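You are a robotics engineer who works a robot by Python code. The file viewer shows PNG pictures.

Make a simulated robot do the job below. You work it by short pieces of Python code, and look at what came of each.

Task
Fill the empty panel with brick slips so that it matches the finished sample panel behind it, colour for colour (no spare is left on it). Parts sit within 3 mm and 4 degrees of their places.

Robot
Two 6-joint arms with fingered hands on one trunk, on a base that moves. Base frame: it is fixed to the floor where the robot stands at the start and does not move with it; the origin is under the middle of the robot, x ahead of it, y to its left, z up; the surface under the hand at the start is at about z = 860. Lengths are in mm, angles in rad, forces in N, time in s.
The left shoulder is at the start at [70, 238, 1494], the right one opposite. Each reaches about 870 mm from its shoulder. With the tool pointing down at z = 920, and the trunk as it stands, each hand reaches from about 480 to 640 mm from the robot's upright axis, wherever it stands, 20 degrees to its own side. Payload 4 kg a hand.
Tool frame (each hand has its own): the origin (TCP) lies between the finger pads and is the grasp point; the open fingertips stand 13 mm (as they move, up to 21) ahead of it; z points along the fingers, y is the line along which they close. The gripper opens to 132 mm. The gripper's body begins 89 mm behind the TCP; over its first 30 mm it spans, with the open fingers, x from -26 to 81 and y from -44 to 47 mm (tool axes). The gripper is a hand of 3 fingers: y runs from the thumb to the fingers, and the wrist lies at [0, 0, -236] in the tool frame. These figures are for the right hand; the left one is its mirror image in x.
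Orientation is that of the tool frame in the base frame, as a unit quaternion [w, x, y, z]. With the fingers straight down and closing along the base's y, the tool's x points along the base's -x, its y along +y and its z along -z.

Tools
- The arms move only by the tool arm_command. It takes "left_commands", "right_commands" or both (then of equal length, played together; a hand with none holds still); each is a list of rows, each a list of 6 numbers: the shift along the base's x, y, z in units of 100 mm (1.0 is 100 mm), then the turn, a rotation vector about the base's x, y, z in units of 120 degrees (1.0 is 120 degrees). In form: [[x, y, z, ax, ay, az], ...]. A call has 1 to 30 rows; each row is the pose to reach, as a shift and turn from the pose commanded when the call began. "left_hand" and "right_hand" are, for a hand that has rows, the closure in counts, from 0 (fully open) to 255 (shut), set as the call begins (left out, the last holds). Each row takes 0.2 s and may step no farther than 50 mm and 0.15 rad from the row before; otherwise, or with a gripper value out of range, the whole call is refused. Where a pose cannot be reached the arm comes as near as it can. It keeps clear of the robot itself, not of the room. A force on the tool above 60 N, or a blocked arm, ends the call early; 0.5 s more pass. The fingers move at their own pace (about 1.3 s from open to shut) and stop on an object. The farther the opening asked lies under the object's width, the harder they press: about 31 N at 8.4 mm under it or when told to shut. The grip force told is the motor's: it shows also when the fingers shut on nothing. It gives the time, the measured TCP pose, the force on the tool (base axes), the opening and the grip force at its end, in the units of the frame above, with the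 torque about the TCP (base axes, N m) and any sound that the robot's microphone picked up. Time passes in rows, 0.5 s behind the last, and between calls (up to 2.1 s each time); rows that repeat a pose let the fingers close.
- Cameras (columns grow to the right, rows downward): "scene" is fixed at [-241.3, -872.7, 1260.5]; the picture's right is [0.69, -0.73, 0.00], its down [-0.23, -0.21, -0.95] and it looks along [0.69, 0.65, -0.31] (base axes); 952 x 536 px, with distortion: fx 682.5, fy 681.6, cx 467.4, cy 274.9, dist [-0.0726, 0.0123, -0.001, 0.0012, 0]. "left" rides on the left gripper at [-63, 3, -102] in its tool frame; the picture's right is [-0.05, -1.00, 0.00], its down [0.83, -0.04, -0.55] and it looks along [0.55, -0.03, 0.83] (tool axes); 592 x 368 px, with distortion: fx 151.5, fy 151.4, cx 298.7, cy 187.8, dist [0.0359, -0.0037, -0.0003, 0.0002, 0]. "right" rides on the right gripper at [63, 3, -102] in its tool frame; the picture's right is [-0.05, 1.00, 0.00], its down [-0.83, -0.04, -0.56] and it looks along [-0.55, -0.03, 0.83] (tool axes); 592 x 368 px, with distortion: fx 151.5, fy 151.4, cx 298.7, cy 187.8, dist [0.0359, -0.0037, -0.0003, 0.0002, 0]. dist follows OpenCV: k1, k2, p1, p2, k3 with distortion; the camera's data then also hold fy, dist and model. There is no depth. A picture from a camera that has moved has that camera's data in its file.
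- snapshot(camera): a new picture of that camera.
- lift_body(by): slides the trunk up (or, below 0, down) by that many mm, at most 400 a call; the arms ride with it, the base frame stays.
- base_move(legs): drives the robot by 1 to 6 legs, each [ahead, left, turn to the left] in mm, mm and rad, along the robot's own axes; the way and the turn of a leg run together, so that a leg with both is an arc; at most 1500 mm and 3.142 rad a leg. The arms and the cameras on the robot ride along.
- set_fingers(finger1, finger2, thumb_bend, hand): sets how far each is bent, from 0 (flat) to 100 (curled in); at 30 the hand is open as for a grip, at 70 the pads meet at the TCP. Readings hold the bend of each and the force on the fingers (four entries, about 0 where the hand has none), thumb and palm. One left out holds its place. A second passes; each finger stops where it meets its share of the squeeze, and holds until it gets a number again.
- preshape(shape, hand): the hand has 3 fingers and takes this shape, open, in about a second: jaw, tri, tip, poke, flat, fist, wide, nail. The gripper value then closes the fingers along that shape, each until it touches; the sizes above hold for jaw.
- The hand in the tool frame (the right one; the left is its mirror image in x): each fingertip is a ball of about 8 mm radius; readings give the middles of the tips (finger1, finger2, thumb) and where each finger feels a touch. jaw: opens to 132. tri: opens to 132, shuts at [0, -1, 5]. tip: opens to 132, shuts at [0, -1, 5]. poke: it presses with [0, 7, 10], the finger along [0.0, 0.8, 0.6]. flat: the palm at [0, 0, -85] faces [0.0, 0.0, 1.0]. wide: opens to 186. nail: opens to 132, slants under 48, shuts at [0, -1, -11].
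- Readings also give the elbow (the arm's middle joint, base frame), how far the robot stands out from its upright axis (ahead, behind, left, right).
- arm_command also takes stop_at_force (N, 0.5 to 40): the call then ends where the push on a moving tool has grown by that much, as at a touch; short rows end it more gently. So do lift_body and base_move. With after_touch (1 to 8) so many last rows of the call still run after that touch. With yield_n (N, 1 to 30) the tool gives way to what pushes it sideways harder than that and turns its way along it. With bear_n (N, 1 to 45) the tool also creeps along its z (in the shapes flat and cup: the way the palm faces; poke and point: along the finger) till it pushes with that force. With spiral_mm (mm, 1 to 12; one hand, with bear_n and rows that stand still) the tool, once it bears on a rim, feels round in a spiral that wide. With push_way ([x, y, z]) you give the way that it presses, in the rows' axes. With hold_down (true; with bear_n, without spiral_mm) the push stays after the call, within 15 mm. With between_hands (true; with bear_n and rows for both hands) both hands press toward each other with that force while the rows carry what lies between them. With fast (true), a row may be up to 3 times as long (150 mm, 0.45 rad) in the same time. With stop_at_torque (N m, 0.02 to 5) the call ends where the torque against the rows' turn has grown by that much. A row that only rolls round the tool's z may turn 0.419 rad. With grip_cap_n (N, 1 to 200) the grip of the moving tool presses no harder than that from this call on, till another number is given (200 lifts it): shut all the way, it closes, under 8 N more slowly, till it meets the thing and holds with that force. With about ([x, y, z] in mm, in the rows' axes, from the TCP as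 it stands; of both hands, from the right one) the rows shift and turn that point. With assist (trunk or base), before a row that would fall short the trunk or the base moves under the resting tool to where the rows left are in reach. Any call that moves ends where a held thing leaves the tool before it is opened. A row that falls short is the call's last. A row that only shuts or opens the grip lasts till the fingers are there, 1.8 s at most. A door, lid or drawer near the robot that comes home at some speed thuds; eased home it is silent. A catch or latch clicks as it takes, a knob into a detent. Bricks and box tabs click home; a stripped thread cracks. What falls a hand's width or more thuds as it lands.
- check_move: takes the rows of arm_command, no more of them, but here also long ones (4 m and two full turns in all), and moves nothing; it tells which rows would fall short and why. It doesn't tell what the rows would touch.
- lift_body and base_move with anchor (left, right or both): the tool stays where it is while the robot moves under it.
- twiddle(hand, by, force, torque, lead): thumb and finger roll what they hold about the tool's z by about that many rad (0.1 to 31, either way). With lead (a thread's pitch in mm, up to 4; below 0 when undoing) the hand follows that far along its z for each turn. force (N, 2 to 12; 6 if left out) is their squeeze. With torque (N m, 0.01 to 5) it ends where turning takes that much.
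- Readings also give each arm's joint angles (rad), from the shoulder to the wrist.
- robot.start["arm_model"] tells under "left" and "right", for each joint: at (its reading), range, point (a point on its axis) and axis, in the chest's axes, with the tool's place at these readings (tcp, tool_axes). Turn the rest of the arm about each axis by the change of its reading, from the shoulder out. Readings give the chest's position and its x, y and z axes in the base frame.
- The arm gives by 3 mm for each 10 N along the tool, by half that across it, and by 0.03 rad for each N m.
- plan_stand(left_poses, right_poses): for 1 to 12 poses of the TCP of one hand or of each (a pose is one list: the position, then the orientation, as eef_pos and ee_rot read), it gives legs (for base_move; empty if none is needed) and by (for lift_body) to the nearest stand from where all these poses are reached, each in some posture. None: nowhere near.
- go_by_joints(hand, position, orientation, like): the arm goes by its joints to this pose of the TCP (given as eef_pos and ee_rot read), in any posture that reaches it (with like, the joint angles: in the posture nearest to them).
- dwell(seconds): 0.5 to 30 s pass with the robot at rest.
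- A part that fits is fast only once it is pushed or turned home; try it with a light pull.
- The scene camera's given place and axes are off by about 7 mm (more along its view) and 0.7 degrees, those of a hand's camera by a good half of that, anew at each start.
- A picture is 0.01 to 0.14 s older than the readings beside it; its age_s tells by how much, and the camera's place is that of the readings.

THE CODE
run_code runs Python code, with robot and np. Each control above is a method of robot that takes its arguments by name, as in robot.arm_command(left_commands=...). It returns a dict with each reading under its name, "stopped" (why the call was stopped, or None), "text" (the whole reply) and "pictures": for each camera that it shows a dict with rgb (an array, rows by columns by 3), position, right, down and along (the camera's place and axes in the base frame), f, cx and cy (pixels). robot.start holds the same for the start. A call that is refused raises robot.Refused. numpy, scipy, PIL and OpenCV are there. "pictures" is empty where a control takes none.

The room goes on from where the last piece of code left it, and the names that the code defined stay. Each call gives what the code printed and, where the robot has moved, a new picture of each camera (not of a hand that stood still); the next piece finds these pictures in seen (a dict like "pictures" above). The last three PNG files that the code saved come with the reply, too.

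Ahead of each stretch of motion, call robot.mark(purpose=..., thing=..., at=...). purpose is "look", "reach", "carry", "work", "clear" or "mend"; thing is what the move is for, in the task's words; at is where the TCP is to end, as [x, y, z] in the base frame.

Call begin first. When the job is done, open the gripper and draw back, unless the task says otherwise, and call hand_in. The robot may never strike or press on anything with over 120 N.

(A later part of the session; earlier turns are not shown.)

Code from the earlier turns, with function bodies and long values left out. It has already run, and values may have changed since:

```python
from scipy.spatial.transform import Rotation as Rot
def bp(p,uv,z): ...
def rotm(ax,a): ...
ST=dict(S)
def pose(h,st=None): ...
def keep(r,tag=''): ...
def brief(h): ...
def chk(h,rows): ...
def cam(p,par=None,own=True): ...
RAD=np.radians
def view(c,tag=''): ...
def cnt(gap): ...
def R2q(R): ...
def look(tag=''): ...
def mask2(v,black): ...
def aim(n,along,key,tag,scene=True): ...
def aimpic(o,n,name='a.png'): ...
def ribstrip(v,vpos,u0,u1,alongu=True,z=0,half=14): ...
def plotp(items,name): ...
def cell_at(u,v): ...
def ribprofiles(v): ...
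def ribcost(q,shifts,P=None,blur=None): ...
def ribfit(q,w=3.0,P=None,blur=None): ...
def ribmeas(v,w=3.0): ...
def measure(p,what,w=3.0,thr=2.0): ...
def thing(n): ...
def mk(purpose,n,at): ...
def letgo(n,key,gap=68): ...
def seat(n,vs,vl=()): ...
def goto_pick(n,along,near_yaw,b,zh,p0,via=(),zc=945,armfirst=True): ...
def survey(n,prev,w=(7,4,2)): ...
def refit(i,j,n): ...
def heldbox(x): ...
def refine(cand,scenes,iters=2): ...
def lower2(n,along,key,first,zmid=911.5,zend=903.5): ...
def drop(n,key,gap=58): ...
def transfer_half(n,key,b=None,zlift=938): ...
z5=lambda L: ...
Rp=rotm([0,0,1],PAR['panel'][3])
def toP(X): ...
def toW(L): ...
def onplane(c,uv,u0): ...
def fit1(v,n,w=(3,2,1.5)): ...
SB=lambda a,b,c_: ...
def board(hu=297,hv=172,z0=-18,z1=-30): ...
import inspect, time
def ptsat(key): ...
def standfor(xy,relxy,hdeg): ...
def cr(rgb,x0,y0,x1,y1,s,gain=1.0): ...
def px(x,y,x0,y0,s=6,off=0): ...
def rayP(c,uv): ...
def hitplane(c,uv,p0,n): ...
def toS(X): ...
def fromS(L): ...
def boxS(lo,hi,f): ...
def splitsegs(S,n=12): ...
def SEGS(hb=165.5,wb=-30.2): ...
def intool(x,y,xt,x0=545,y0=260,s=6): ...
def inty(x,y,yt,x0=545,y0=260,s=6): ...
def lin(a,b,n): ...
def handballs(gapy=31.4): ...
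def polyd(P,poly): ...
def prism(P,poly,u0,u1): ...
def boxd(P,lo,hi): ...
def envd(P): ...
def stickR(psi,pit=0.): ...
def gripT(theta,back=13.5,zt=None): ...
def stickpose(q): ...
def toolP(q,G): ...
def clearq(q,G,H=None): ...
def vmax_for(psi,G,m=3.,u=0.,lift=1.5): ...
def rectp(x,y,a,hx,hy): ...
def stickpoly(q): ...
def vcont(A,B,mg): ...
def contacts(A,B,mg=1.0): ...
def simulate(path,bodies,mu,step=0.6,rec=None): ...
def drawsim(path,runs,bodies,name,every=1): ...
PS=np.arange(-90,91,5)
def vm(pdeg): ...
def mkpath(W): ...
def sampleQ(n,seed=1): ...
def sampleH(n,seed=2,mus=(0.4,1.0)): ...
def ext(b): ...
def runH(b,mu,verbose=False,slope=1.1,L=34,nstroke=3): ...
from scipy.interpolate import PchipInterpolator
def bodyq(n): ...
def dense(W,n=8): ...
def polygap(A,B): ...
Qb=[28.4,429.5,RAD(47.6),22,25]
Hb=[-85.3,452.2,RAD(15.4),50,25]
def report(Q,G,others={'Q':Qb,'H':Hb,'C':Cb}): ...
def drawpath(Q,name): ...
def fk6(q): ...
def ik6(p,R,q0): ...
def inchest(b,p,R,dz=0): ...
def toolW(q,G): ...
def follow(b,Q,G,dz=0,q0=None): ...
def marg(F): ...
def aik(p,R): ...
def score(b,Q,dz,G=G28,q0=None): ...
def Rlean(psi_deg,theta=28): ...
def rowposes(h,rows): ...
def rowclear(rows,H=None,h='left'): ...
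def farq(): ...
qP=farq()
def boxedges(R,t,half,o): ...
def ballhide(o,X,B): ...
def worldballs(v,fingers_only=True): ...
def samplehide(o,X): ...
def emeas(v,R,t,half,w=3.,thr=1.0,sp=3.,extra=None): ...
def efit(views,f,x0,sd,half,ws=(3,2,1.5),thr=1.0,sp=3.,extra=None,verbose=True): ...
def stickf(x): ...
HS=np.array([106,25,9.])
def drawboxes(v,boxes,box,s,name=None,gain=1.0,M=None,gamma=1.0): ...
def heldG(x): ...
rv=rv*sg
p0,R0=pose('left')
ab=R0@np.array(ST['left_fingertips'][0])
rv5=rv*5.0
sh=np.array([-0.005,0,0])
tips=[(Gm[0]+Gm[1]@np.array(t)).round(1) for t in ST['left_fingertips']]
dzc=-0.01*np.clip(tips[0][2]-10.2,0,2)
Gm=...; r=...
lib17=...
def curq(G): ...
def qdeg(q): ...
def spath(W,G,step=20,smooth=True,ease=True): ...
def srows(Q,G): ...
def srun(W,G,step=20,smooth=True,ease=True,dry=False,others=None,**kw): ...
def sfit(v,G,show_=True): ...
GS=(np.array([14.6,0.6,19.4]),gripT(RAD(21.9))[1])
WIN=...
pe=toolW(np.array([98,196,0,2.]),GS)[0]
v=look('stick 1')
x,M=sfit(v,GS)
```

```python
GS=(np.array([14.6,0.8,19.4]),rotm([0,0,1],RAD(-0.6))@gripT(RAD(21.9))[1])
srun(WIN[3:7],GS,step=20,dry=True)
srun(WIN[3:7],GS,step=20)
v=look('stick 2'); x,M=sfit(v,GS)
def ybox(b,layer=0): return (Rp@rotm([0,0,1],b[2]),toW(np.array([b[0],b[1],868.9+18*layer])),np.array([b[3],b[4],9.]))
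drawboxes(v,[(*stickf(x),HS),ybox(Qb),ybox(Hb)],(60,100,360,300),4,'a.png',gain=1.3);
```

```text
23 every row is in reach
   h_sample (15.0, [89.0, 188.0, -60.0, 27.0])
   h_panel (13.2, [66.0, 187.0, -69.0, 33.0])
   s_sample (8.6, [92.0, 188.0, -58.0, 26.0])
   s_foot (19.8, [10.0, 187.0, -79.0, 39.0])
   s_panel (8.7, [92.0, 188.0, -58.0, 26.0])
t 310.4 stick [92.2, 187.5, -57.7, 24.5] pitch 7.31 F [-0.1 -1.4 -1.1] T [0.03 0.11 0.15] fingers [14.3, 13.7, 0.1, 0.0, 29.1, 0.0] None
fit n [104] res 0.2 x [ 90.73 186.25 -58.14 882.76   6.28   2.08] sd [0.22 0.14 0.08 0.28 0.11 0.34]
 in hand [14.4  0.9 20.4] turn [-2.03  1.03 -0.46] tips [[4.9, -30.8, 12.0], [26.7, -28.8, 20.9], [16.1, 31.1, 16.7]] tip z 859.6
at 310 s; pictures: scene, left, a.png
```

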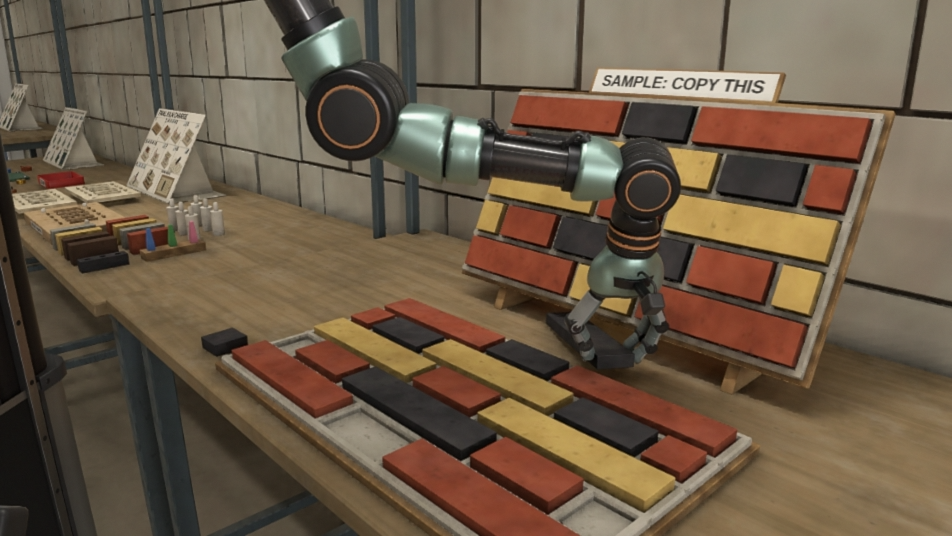

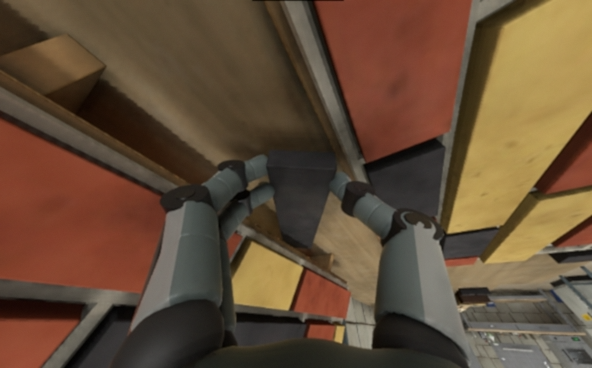

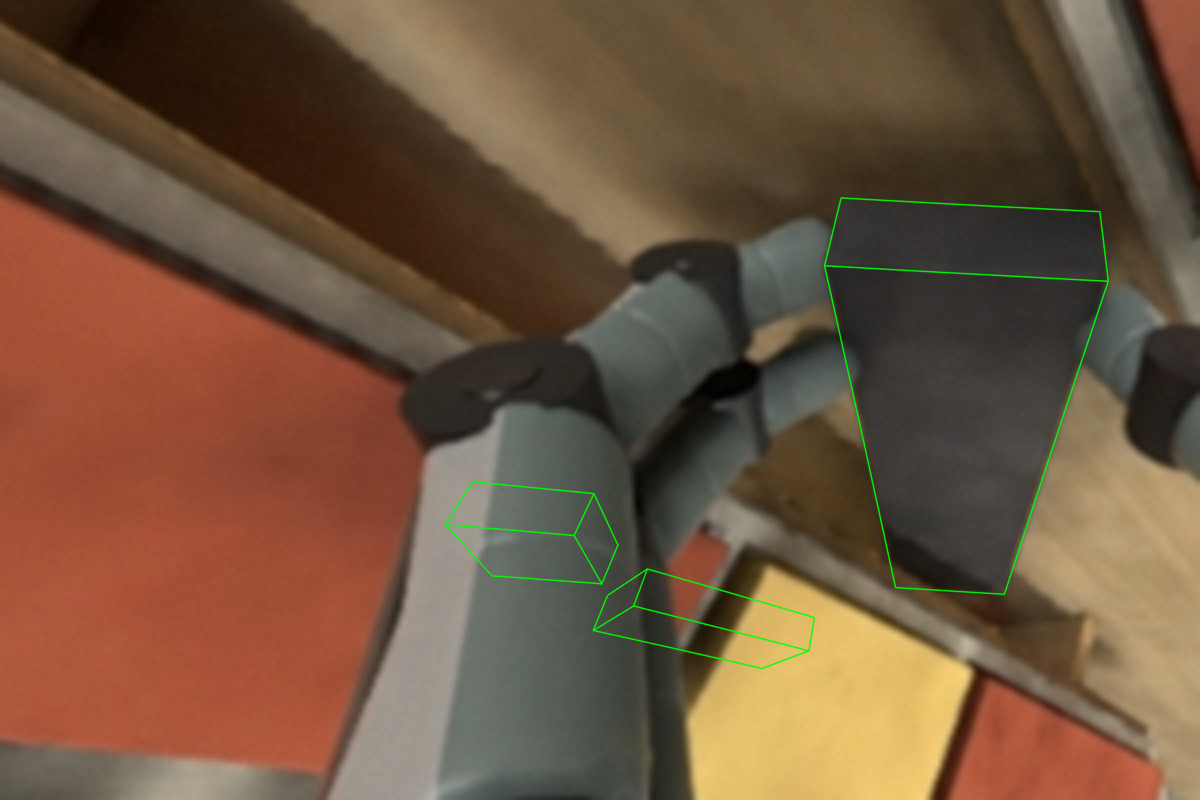

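```python
GS=(np.array([14.5,0.9,19.5]),rotm([0,0,1],RAD(-0.8))@gripT(RAD(21.6))[1])
W=[(120,187,-37,15),(121,186,-16,6),(104,188,-1,2)]
srun(W,GS,step=12,dry=True,others={'Q':Qb,'H':Hb})
srun(W,GS,step=12,stop_at_force=7)
v=look('stick 3'); x,M=sfit(v,GS)
drawboxes(v,[(*stickf(x),HS),ybox(Qb),ybox(Hb)],(240,180,420,280),7,'a.png',gain=1.3,gamma=0.7)
drawboxes(v,[],(240,180,420,280),7,'b.png',gain=1.5,gamma=0.7);
```

```text
17 every row is in reach
   h_sample (16.8, [91.0, 187.0, -58.0, 24.0])
   h_panel (11.5, [94.0, 187.0, -57.0, 24.0])
   s_sample (8.4, [107.0, 187.0, -50.0, 21.0])
   s_panel (6.5, [119.0, 187.0, -40.0, 16.0])
   Q (np.float64(14.2), [121.0, 187.0, -29.0, 12.0])
t 314.5 stick [104.5, 189.5, -1.4, 3.6] pitch 0.39 F [-0.5 -0.6 -1.4] T [ 0.09 -0.    0.09] fingers [14.7, 13.3, 0.1, 0.0, 29.2, 0.0] None
fit n [68] res 0.3 x [104.4  187.45  -1.59 861.65  -0.06   0.25] sd [0.14 0.34 0.1  0.32 0.25 0.42]
 in hand [14.6  0.5 21.4] turn [ 0.18  0.31 -0.36] tips [[5.1, -30.8, 11.6], [26.8, -29.3, 20.7], [16.4, 30.8, 18.8]] tip z 861.9
at 315 s; pictures: scene, left, a.png, b.png
```

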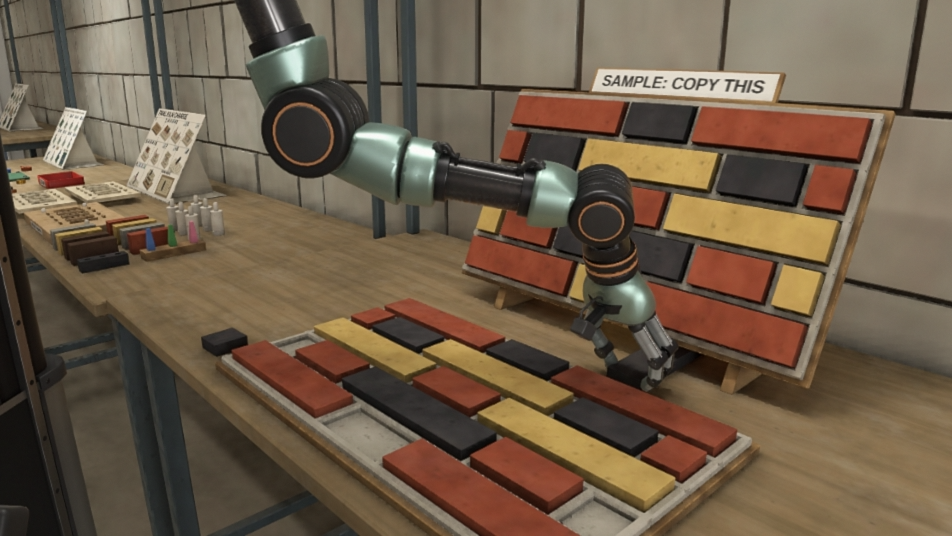

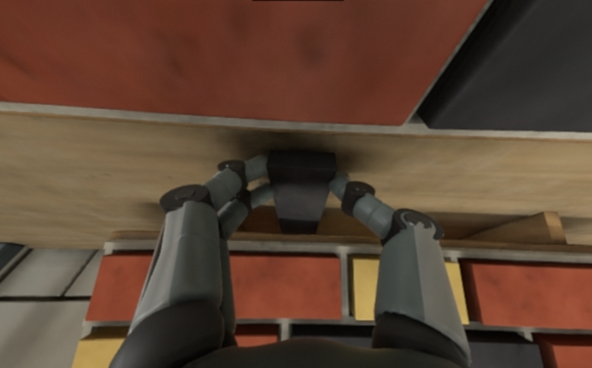

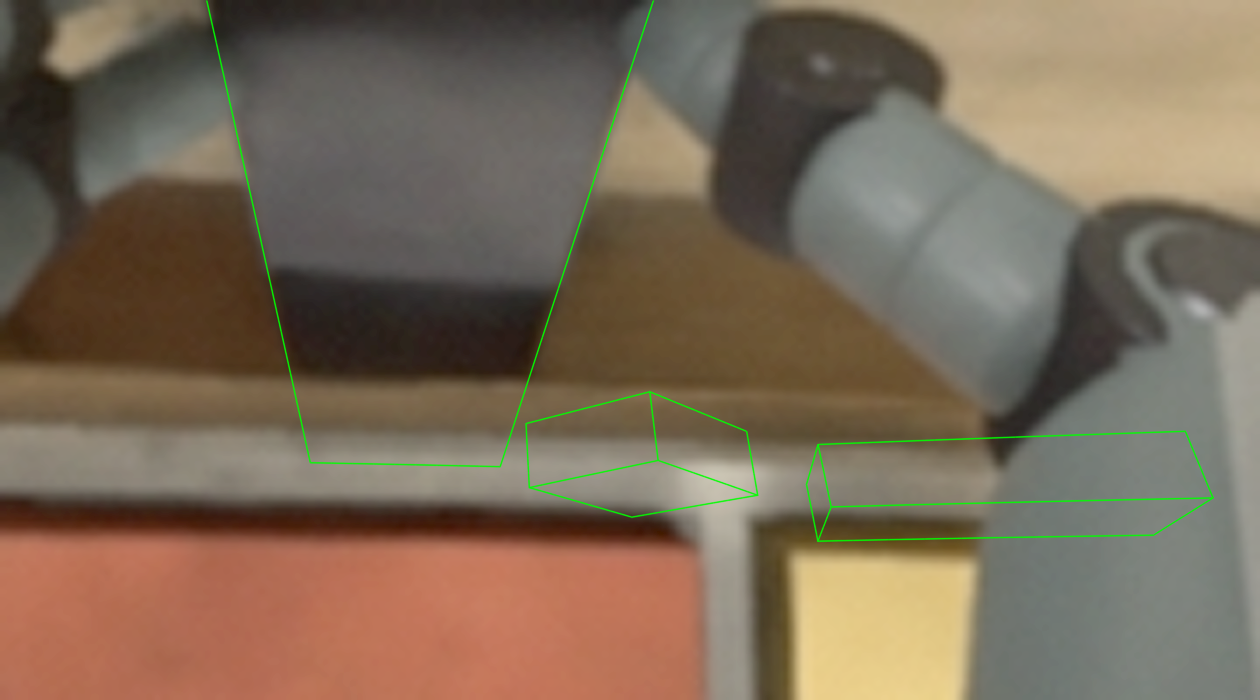

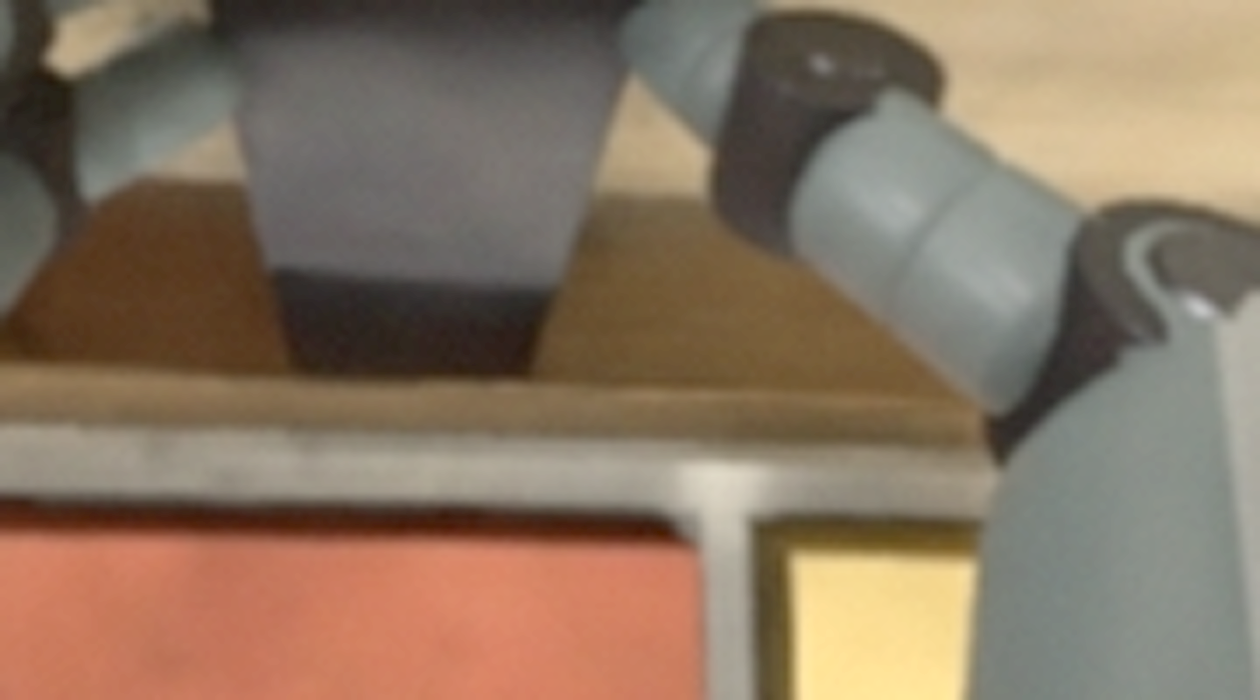

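```python
def sampleQ(n,seed=1,s=3.2):
    rng=np.random.default_rng(seed); S=[]
    for i in range(n):
        sw=rng.random()<0.25; cf=rng.uniform(0.55,1.0); e=rng.normal(0,1.5,2)
        q=[28.4+e[0]+rng.normal(0,2.8),429.5+e[1]+rng.normal(0,2.5),RAD(47.6+rng.normal(0,6)),25 if sw else 22,22 if sw else 25,1.45,33.3*cf]
        h=[-85.3+e[0]+rng.normal(0,1.5),452.2+e[1]+rng.normal(0,2),RAD(15.4+rng.normal(0,1.5)),50,25,3.3,55.9*cf]
        S.append(([q,h],rng.uniform(0.35,1.0)))
    return S
def WQ(p):
    u1,L1,r1,du,u2,v2,ps2,u3,ps3=p
    return [(99,240,0),(u1,240,0),(u1-L1,240-r1,0),(u1-L1+du,240-r1,0),(u1-L1+du,240,0),(u1-L1+1,240,0),(u2,min(v2,vm(ps2)),ps2),(u3,vm(ps3),ps3),(u3-3,vm(-35),-35)]
def costQ(p,S,verbose=False):
    W=WQ(p); path=mkpath(W); C=[]; runs=[]
    for b,mu in S:
        tr,jam=simulate(path,b,mu,step=1.0); runs.append(tr); e=tr[-1,0]; q=path[-1]
        along=(e[0]-q[0])*np.sin(q[2])+(e[1]-q[1])*np.cos(q[2]); hd=np.hypot(*(tr[-1,1,:2]-b[1][:2]))
        C.append((along,hd,e[0],e[1]))
    C=np.array(C)
    if verbose: print(C.T.round(0)); return runs
    return np.log(np.mean(np.exp((np.minimum(C[:,0],235)-190)/8)))*8+2.0*C[:,1].mean()
SQ=sampleQ(24); p=np.array([90,22,43,5,62,225,-6,72,-20.]); sig=np.array([2,4,5,0,5,5,3,5,2.])
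best=costQ(p,SQ); print(best); t0=time.time(); rng=np.random.default_rng(0); k=0
while time.time()-t0<100:
    pn=p+sig*rng.normal(size=9)*(rng.random(9)<0.45); pn[2]=min(pn[2],52); c_=costQ(pn,SQ); k+=1
    if c_<best: best,p=c_,pn
print(k,best,p.round(1)); SQ2=sampleQ(40,5); runs=costQ(p,SQ2,True); drawsim(mkpath(WQ(p)),runs,SQ2[0][0],'a.png'); pQ=p.copy()
```

```text
23.474171490760245
28 5.948464558892018 [ 90.   23.5  41.9   5.   61.6 228.4  -4.2  68.3 -20.7]
[[183. 191. 190. 191. 187. 189. 183. 192. 186. 241. 183. 199. 185. 191. 184. 179. 244. 191. 186. 188. 191. 192. 188. 193. 181. 193. 194. 197. 184. 190. 185. 196. 195. 185. 188. 197. 183. 183. 184.
  187.]
 [  0.   0.   0.   0.   0.   0.   0.   0.   0.  28.   0.   0.   0.   0.   0.   0.  28.   0.   0.   0.   0.   0.   0.   0.   0.   0.   0.  27.   0.   0.   0.   0.   0.   0.   0.   0.   0.   0.   0.
    0.]
 [-78. -85. -82. -83. -80. -81. -78. -83. -82. -46. -78. -87. -82. -83. -79. -76. -47. -83. -80. -81. -85. -86. -81. -84. -77. -84. -85. -86. -79. -82. -79. -85. -88. -79. -81. -86. -78. -78. -79.
  -81.]
 [336. 341. 341. 342. 339. 340. 336. 343. 337. 429. 336. 349. 336. 342. 337. 332. 432. 342. 338. 340. 341. 342. 340. 344. 334. 344. 345. 347. 336. 342. 337. 346. 344. 337. 340. 348. 336. 336. 337.
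  339.]]
at 315 s; pictures: a.png
```

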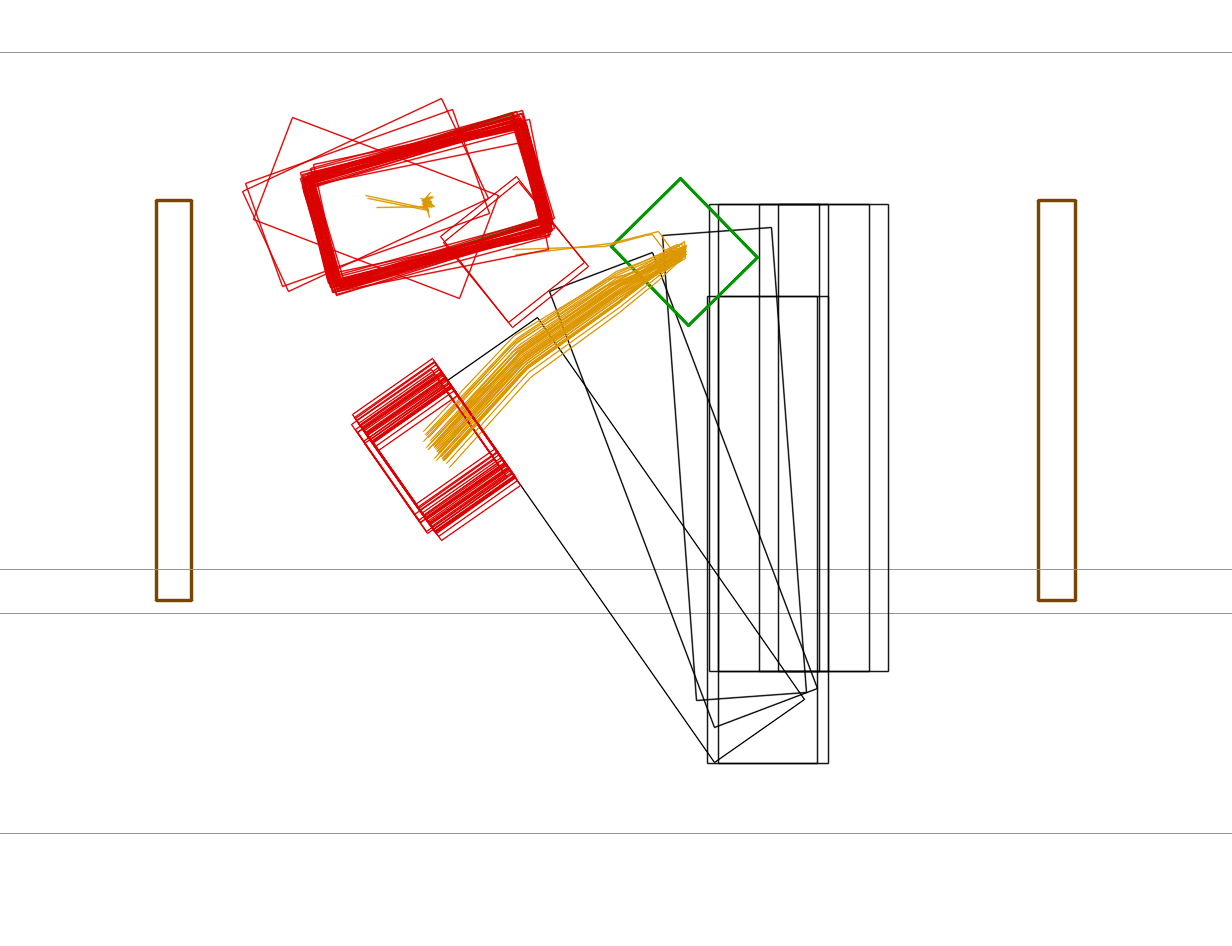

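```python
GS=(np.array([14.5,0.7,20.6]),rotm([0,0,1],RAD(-1.0))@gripT(RAD(21.6))[1])
robot.mark(purpose='work',thing='yellow quarter slips',at=[int(x) for x in toolW(np.array([66,202,0,0.5]),GS)[0]])
srun([(100,232,0,0.5),(92,239.5,0,0.5)],GS,step=14,smooth=False,stop_at_force=6)
v=look('q stroke start'); x,M=sfit(v,GS)
drawboxes(v,[(*stickf(x),HS)],(150,100,450,300),4,'a.png',M=M);
```

```text
t 317.2 stick [90.9, 241.1, 0.4, 0.5] pitch 0.37 F [ 0.5 -1.5 -1.1] T [ 0.09 -0.06 -0.12] fingers [14.7, 14.5, 0.0, 0.0, 28.5, 0.0] None
fit n [66] res 0.16 x [ 91.56 241.03   1.26 860.15   0.71   1.66] sd [0.13 0.26 0.2  0.26 0.28 0.34]
 in hand [14.5  0.8 20.6] turn [-1.98 -0.37  0.8 ] tips [[5.7, -31.0, 11.9], [27.2, -28.8, 21.2], [15.8, 31.1, 16.9]] tip z 857.5
at 317 s; pictures: scene, left, a.png
```

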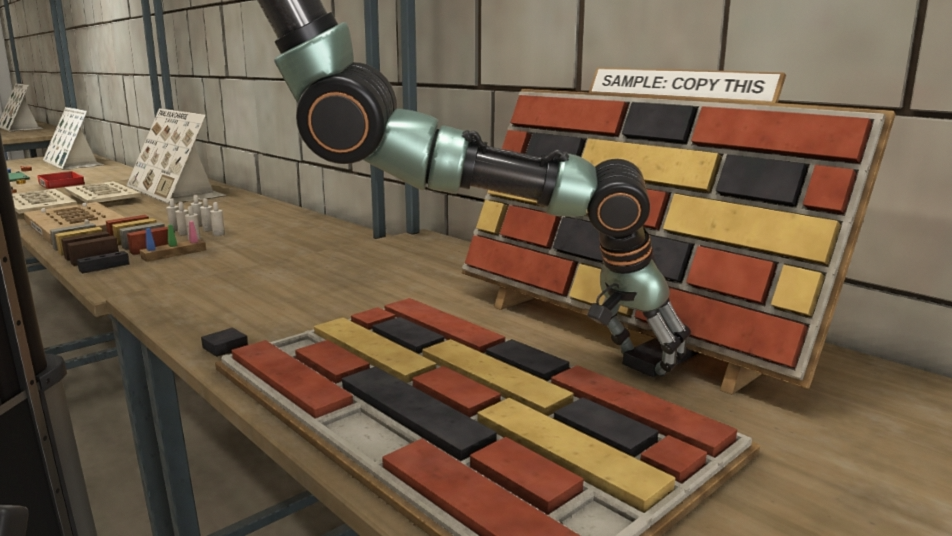

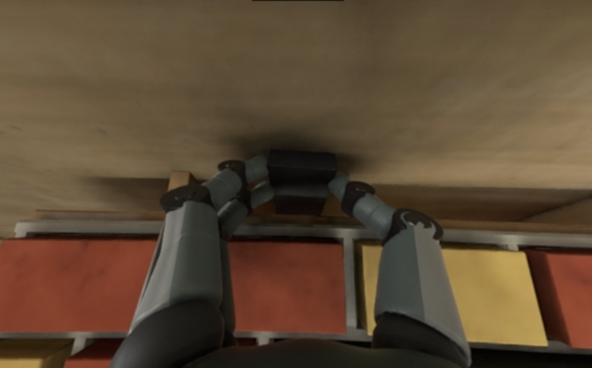

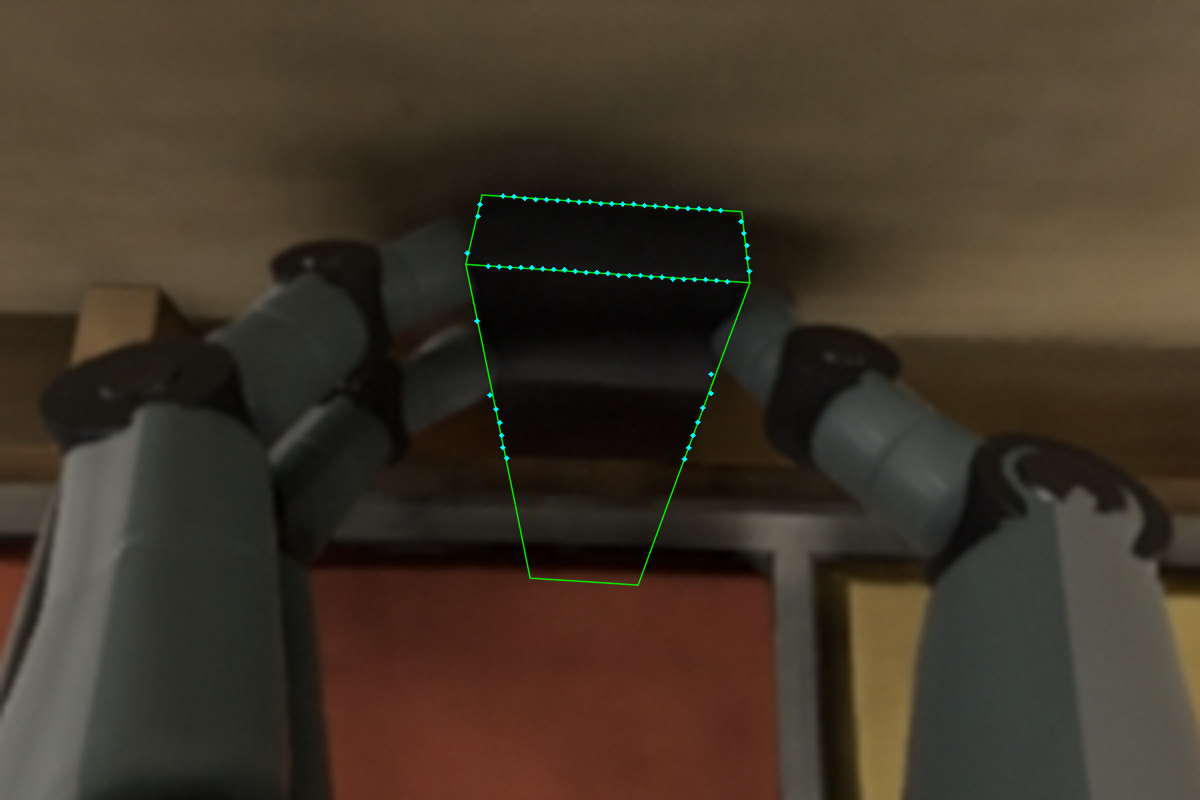

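```python
srun([(89.5,240,-1.2,0.5),(66,202,-1.8,0.5)],GS,step=9,smooth=False,stop_at_force=7)
v=look('q stroke 1 end'); x,M=sfit(v,GS)
drawboxes(v,[(*stickf(x),HS)],(240,180,420,280),7,'a.png',gain=1.5,gamma=0.7);
```

```text
t 319.7 stick [64.2, 202.3, -1.9, 1.7] pitch 0.16 F [ 1.6  1.2 -0.9] T [ 0.09 -0.09 -0.15] fingers [14.9, 14.5, 0.0, 0.0, 28.2, 0.1] None
fit n [75] res 0.41 x [ 63.44 203.23  -0.33 857.52  -2.1    2.29] sd [0.24 0.42 0.23 0.4  0.33 0.5 ]
 in hand [13.1  0.6 23.2] turn [-1.97  2.24  1.52] tips [[4.3, -31.3, 14.9], [26.2, -28.8, 23.2], [13.9, 30.9, 19.5]] tip z 865.3
at 320 s; pictures: scene, left, a.png
```

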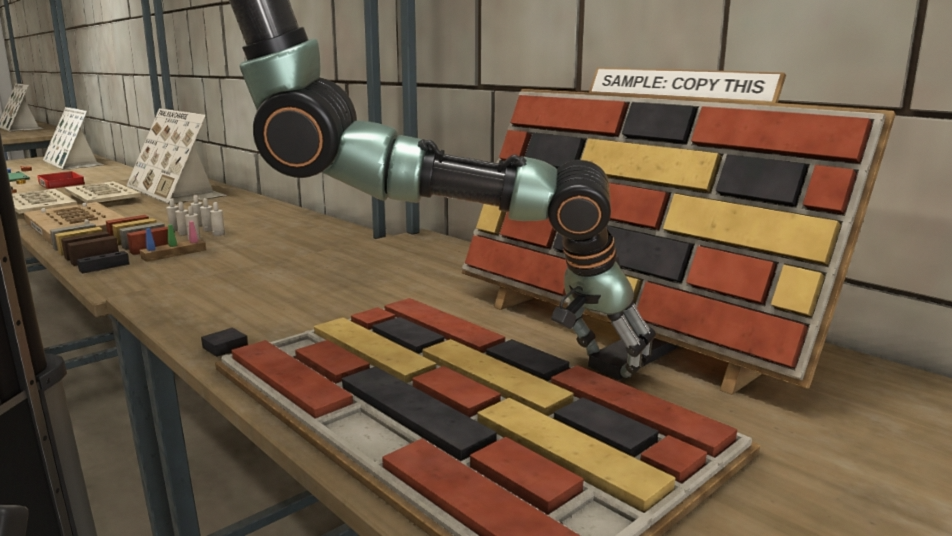

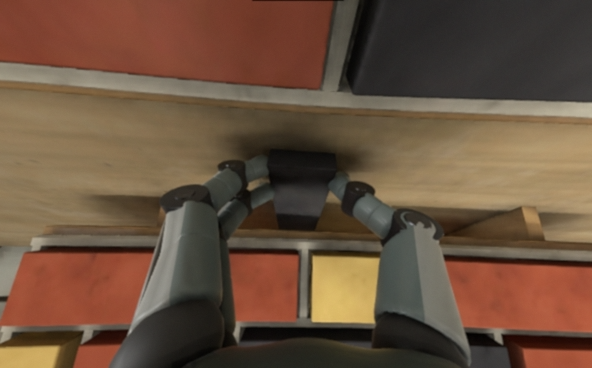

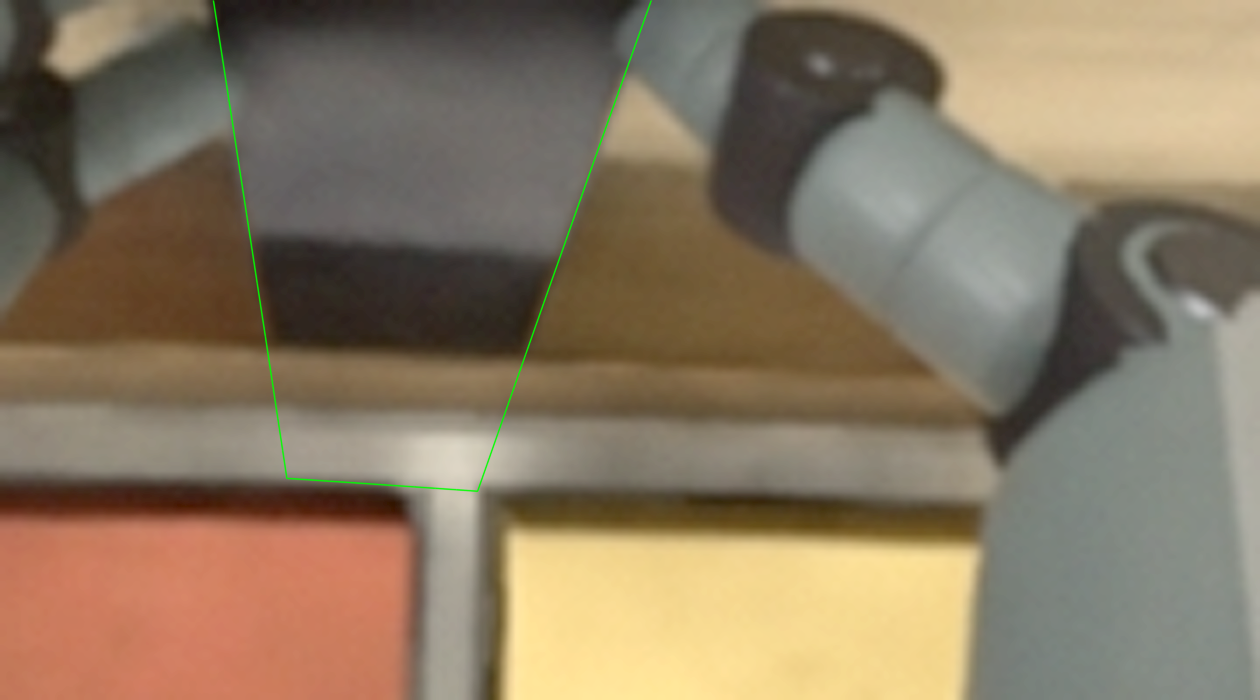

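```python
def sfit(v,G,flat=True):
    q,pit=curq(G); x0=[q[0],q[1],np.degrees(q[2]),859.9+q[3],pit,0]; sd=[2,2,2,2,2,1]
    if flat: x0[3]=859.6; x0[4]=0; sd=[2,2,2,0.3,0.1,0.6]
    x,M=efit([v],stickf,x0,sd,HS,ws=(3,2,1.5))
    Gm=heldG(x); print(' in hand',Gm[0].round(1),'turn',np.degrees(Rot.from_matrix(Gm[1]@G[1].T).as_rotvec()).round(2),'tips',[(Gm[0]+Gm[1]@np.array(t)).round(1).tolist() for t in ST['left_fingertips']])
    return x,M[0]
x,M=sfit(v,GS)
srun([(74,200,0,0.3),(80,177,1,0.3)],GS,step=12,smooth=False,stop_at_force=7)
v=look('q look 1'); x,M=sfit(v,GS)
vs_=[view('left','q look 1 again') for _ in range(5)]
avg=dict(v); avg['rgb']=np.mean([a['rgb'].astype(float) for a in vs_+[v]],0).astype(np.float32)
drawboxes(avg,[],(280,205,400,255),10,'a.png',gain=2.0,gamma=0.8)
drawboxes(avg,[(*stickf(x),HS),ybox([14,420,RAD(15),22,25]),ybox(Hb)],(280,205,400,255),10,'b.png',gain=2.0,gamma=0.8);
```

```text
fit n [76] res 0.48 x [ 63.85 201.47  -0.67 859.41  -0.23   2.41] sd [0.15 0.25 0.12 0.26 0.24 0.63]
 in hand [14.1  0.9 21.7] turn [-2.12  0.37  1.22] tips [[5.4, -31.0, 13.2], [27.1, -28.6, 22.2], [15.2, 31.2, 17.9]]
t 321.5 stick [78.0, 178.8, 0.4, -0.2] pitch 0.13 F [1.4 0.9 0.6] T [ 0.15 -0.09  0.13] fingers [15.5, 13.6, 0.1, 0.0, 29.1, 0.0] None
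fit n [65] res 0.29 x [ 79.77 177.86   0.45 859.63   0.04  -0.81] sd [0.15 0.25 0.09 0.2  0.1  0.51]
 in hand [14.9  0.3 21.3] turn [0.94 0.02 0.15] tips [[5.7, -30.9, 11.1], [27.6, -28.8, 20.9], [16.6, 30.8, 19.2]]
at 321 s; pictures: scene, left, a.png, b.png
```

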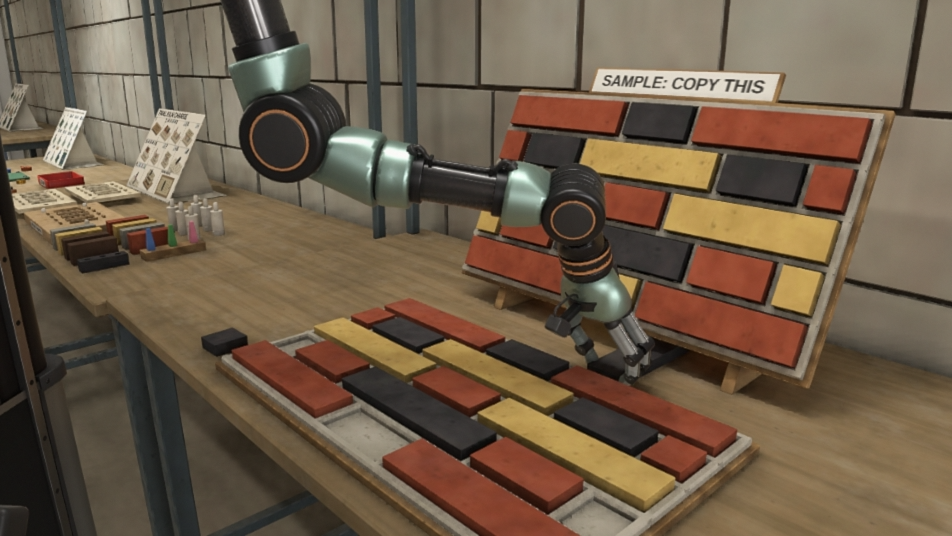

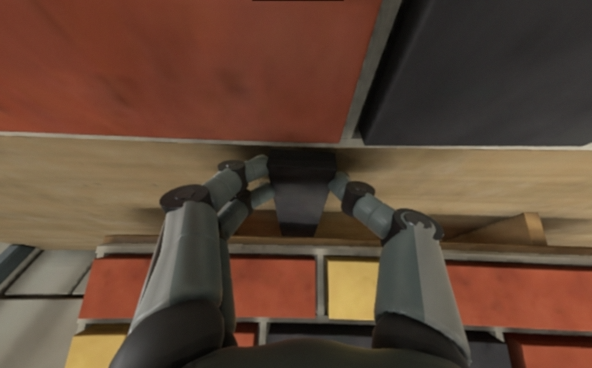

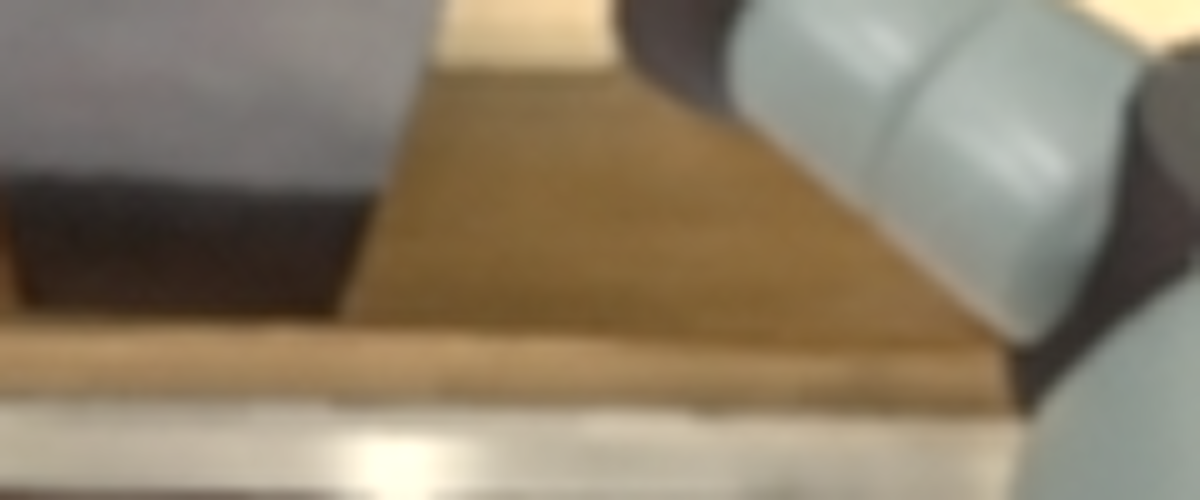

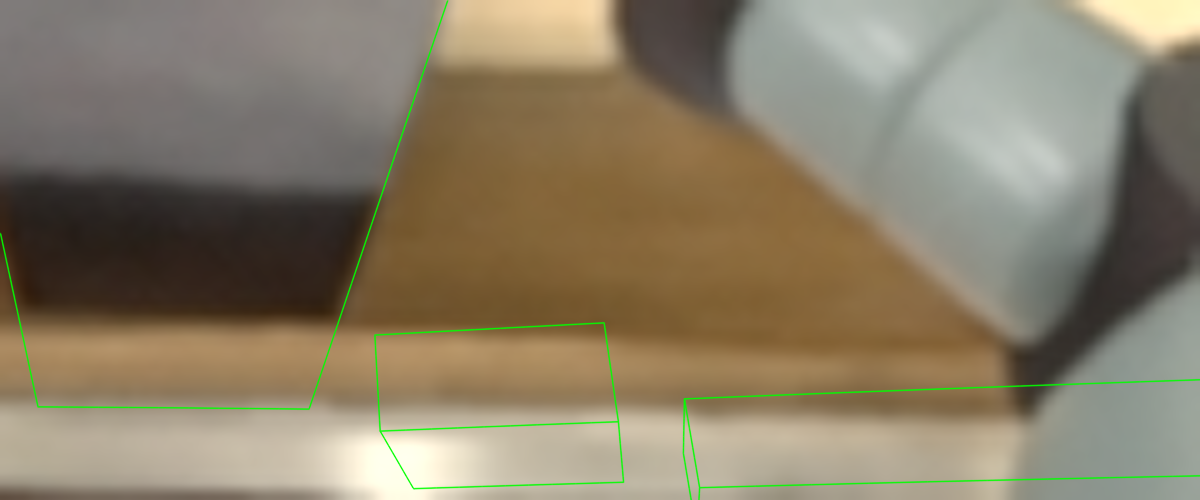

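```python
GS=(np.array([14.5,0.7,20.8]),rotm([0,0,1],RAD(-0.7))@gripT(RAD(21.6))[1])
robot.mark(purpose='work',thing='yellow quarter slips',at=[int(x) for x in toolW(np.array([63,213,RAD(-36),0.5]),GS)[0]])
srun([(80,228,0,0.5),(75,239,0,0.5),(65,239,-1,0.5),(59,228,-5.5,0.5),(62,226,-14,0.5),(66,222,-22,0.5),(63,211.5,-36,0.5)],GS,step=12,smooth=False,dry=True)
srun([(80,228,0,0.5),(75,239,0,0.5),(65,239,-1,0.5),(59,228,-5.5,0.5),(62,226,-14,0.5),(66,222,-22,0.5),(63,211.5,-36,0.5)],GS,step=12,smooth=False,stop_at_force=7)
v=look('q sweep 1'); x,M=sfit(v,GS); vs=view('scene','q sweep 1')
Qg=[-81,340,RAD(35),22,25]
drawboxes(v,[(*stickf(x),HS),ybox(Qg)],(240,180,420,280),7,'a.png',gain=1.5,gamma=0.7)
drawboxes(vs,[ybox(Qg)],(480,270,680,390),6,'b.png',gain=1.5,gamma=0.7);
```

```text
20 every row is in reach
   h_sample (3.3, [64.0, 239.0, -1.0, 0.0])
   h_panel (7.1, [80.0, 178.0, 1.0, 0.0])
   s_sample (16.7, [64.0, 239.0, -1.0, 0.0])
   s_panel (11.9, [80.0, 178.0, 1.0, 0.0])
t 327.4 stick [63.7, 211.8, -35.3, 2.4] pitch -0.29 F [3.2 2.7 3. ] T [ 0.29 -0.11 -0.27] fingers [17.7, 26.9, 0.0, 0.0, 26.4, 0.1] None
fit n [81] res 0.38 x [ 62.16 211.23 -33.49 859.24  -0.88   3.12] sd [0.29 0.27 0.15 0.31 0.27 0.52]
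 in hand [14.1  1.4 23. ] turn [-3.59  0.6   1.96] tips [[6.0, -30.8, 15.3], [26.9, -26.2, 26.0], [15.0, 29.7, 18.9]]
at 327 s; pictures: scene, left, a.png, b.png
```

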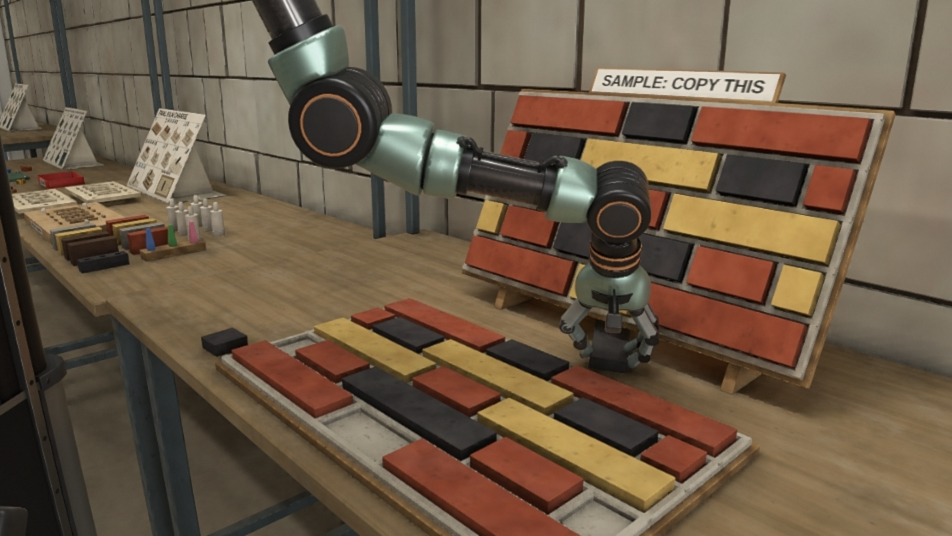

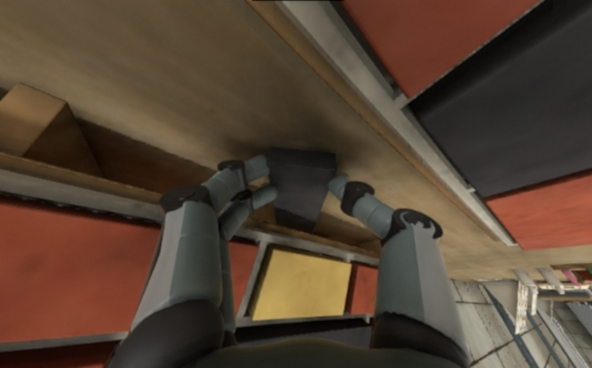

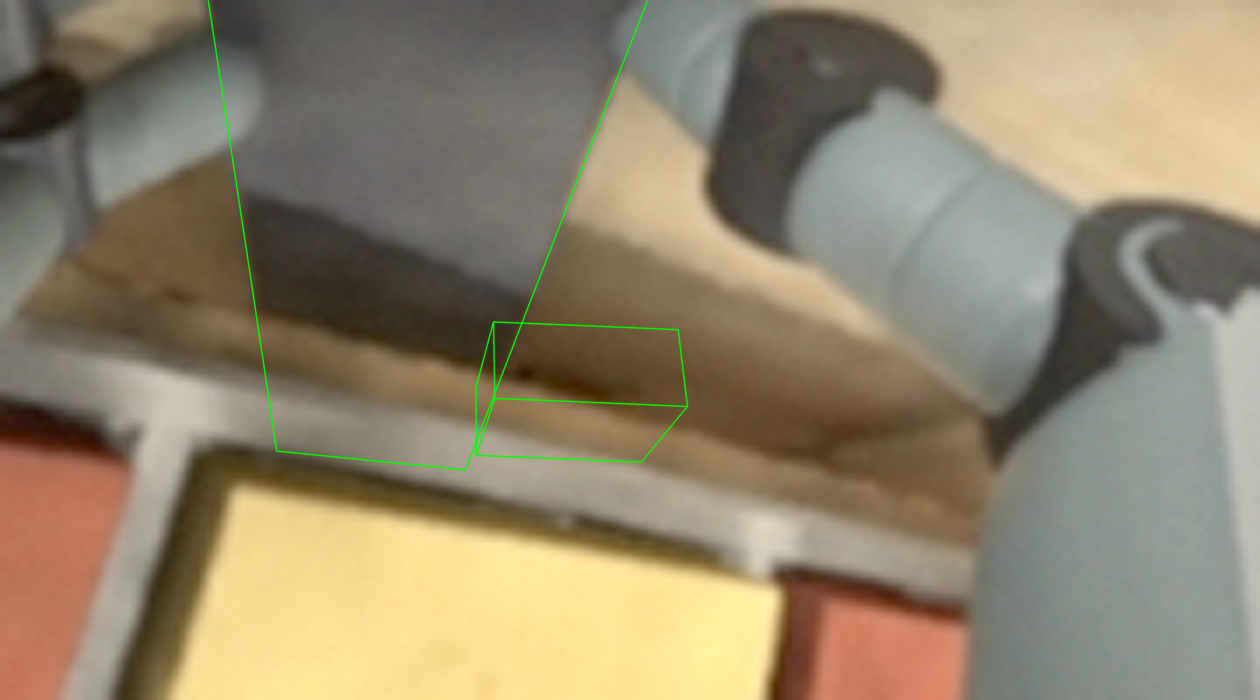

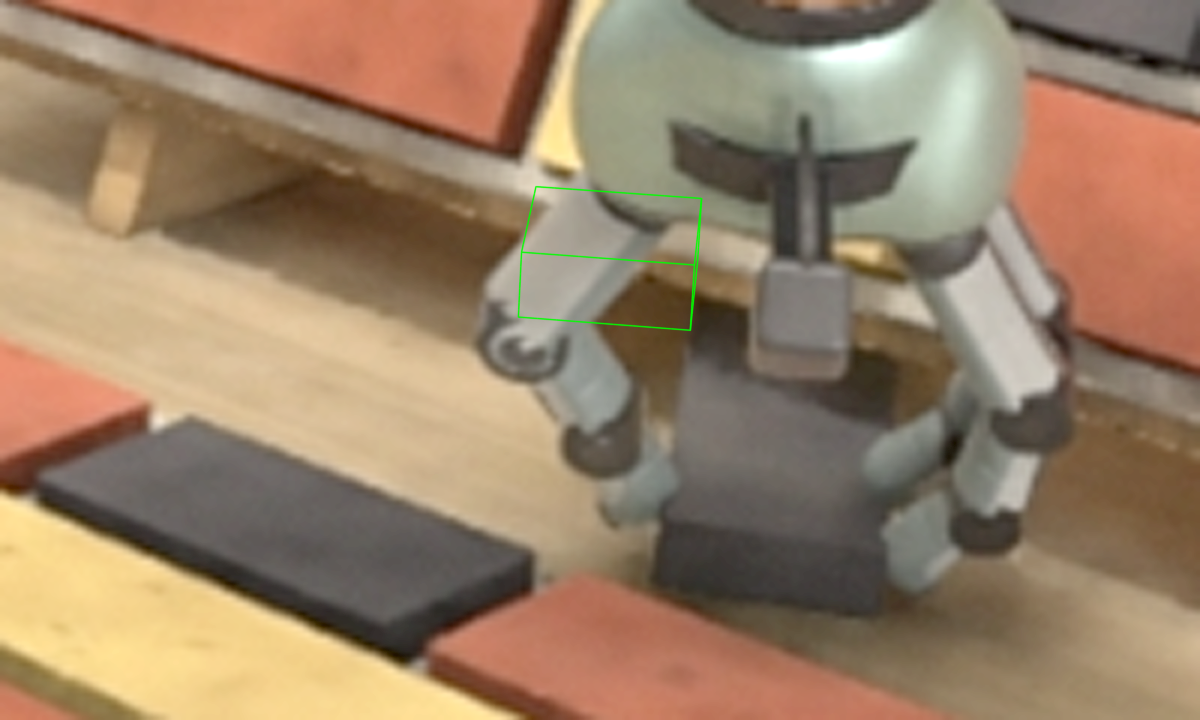

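```python
def avgview(tag,n=8):
    v=look(tag); L=[v['rgb'].astype(float)]
    for _ in range(n-1): L.append(robot.snapshot(camera='left')['pictures']['left']['rgb'].astype(float))
    a=dict(v); a['rgb']=np.mean(L,0).astype(np.float32); return a
av=avgview('q sweep 1 avg')
drawboxes(av,[],(290,210,390,260),12,'a.png',gain=2.2,gamma=0.8)
c=cam(av)
for uv in [(311.5,232.5),(319,234),(327,236.3),(356,245),(380,238)]:
    print(uv,toP(np.ravel(bp(c,np.array(uv,float),860.))).round(0))
print(toP(np.asarray(c['position'])), ST['left_fingertips'], ST['left_touch'])
```

```text
(311.5, 232.5) [-74. 357. 860.]
(319, 234) [-90. 354. 860.]
(327, 236.3) [-111.  354.  860.]
(356, 245) [-203.  355.  860.]
(380, 238) [-191.  292.  860.]
[111.49 147.34 951.87] [[-11.7, 31.5, 5.8], [11.8, 28.1, 3.1], [0.6, -28.4, 2.7]] [[-10.8, 25.5, 4.9], [11.5, 26.5, 10.8], [0.2, -24.0, 4.2]]
at 327 s; pictures: a.png
```

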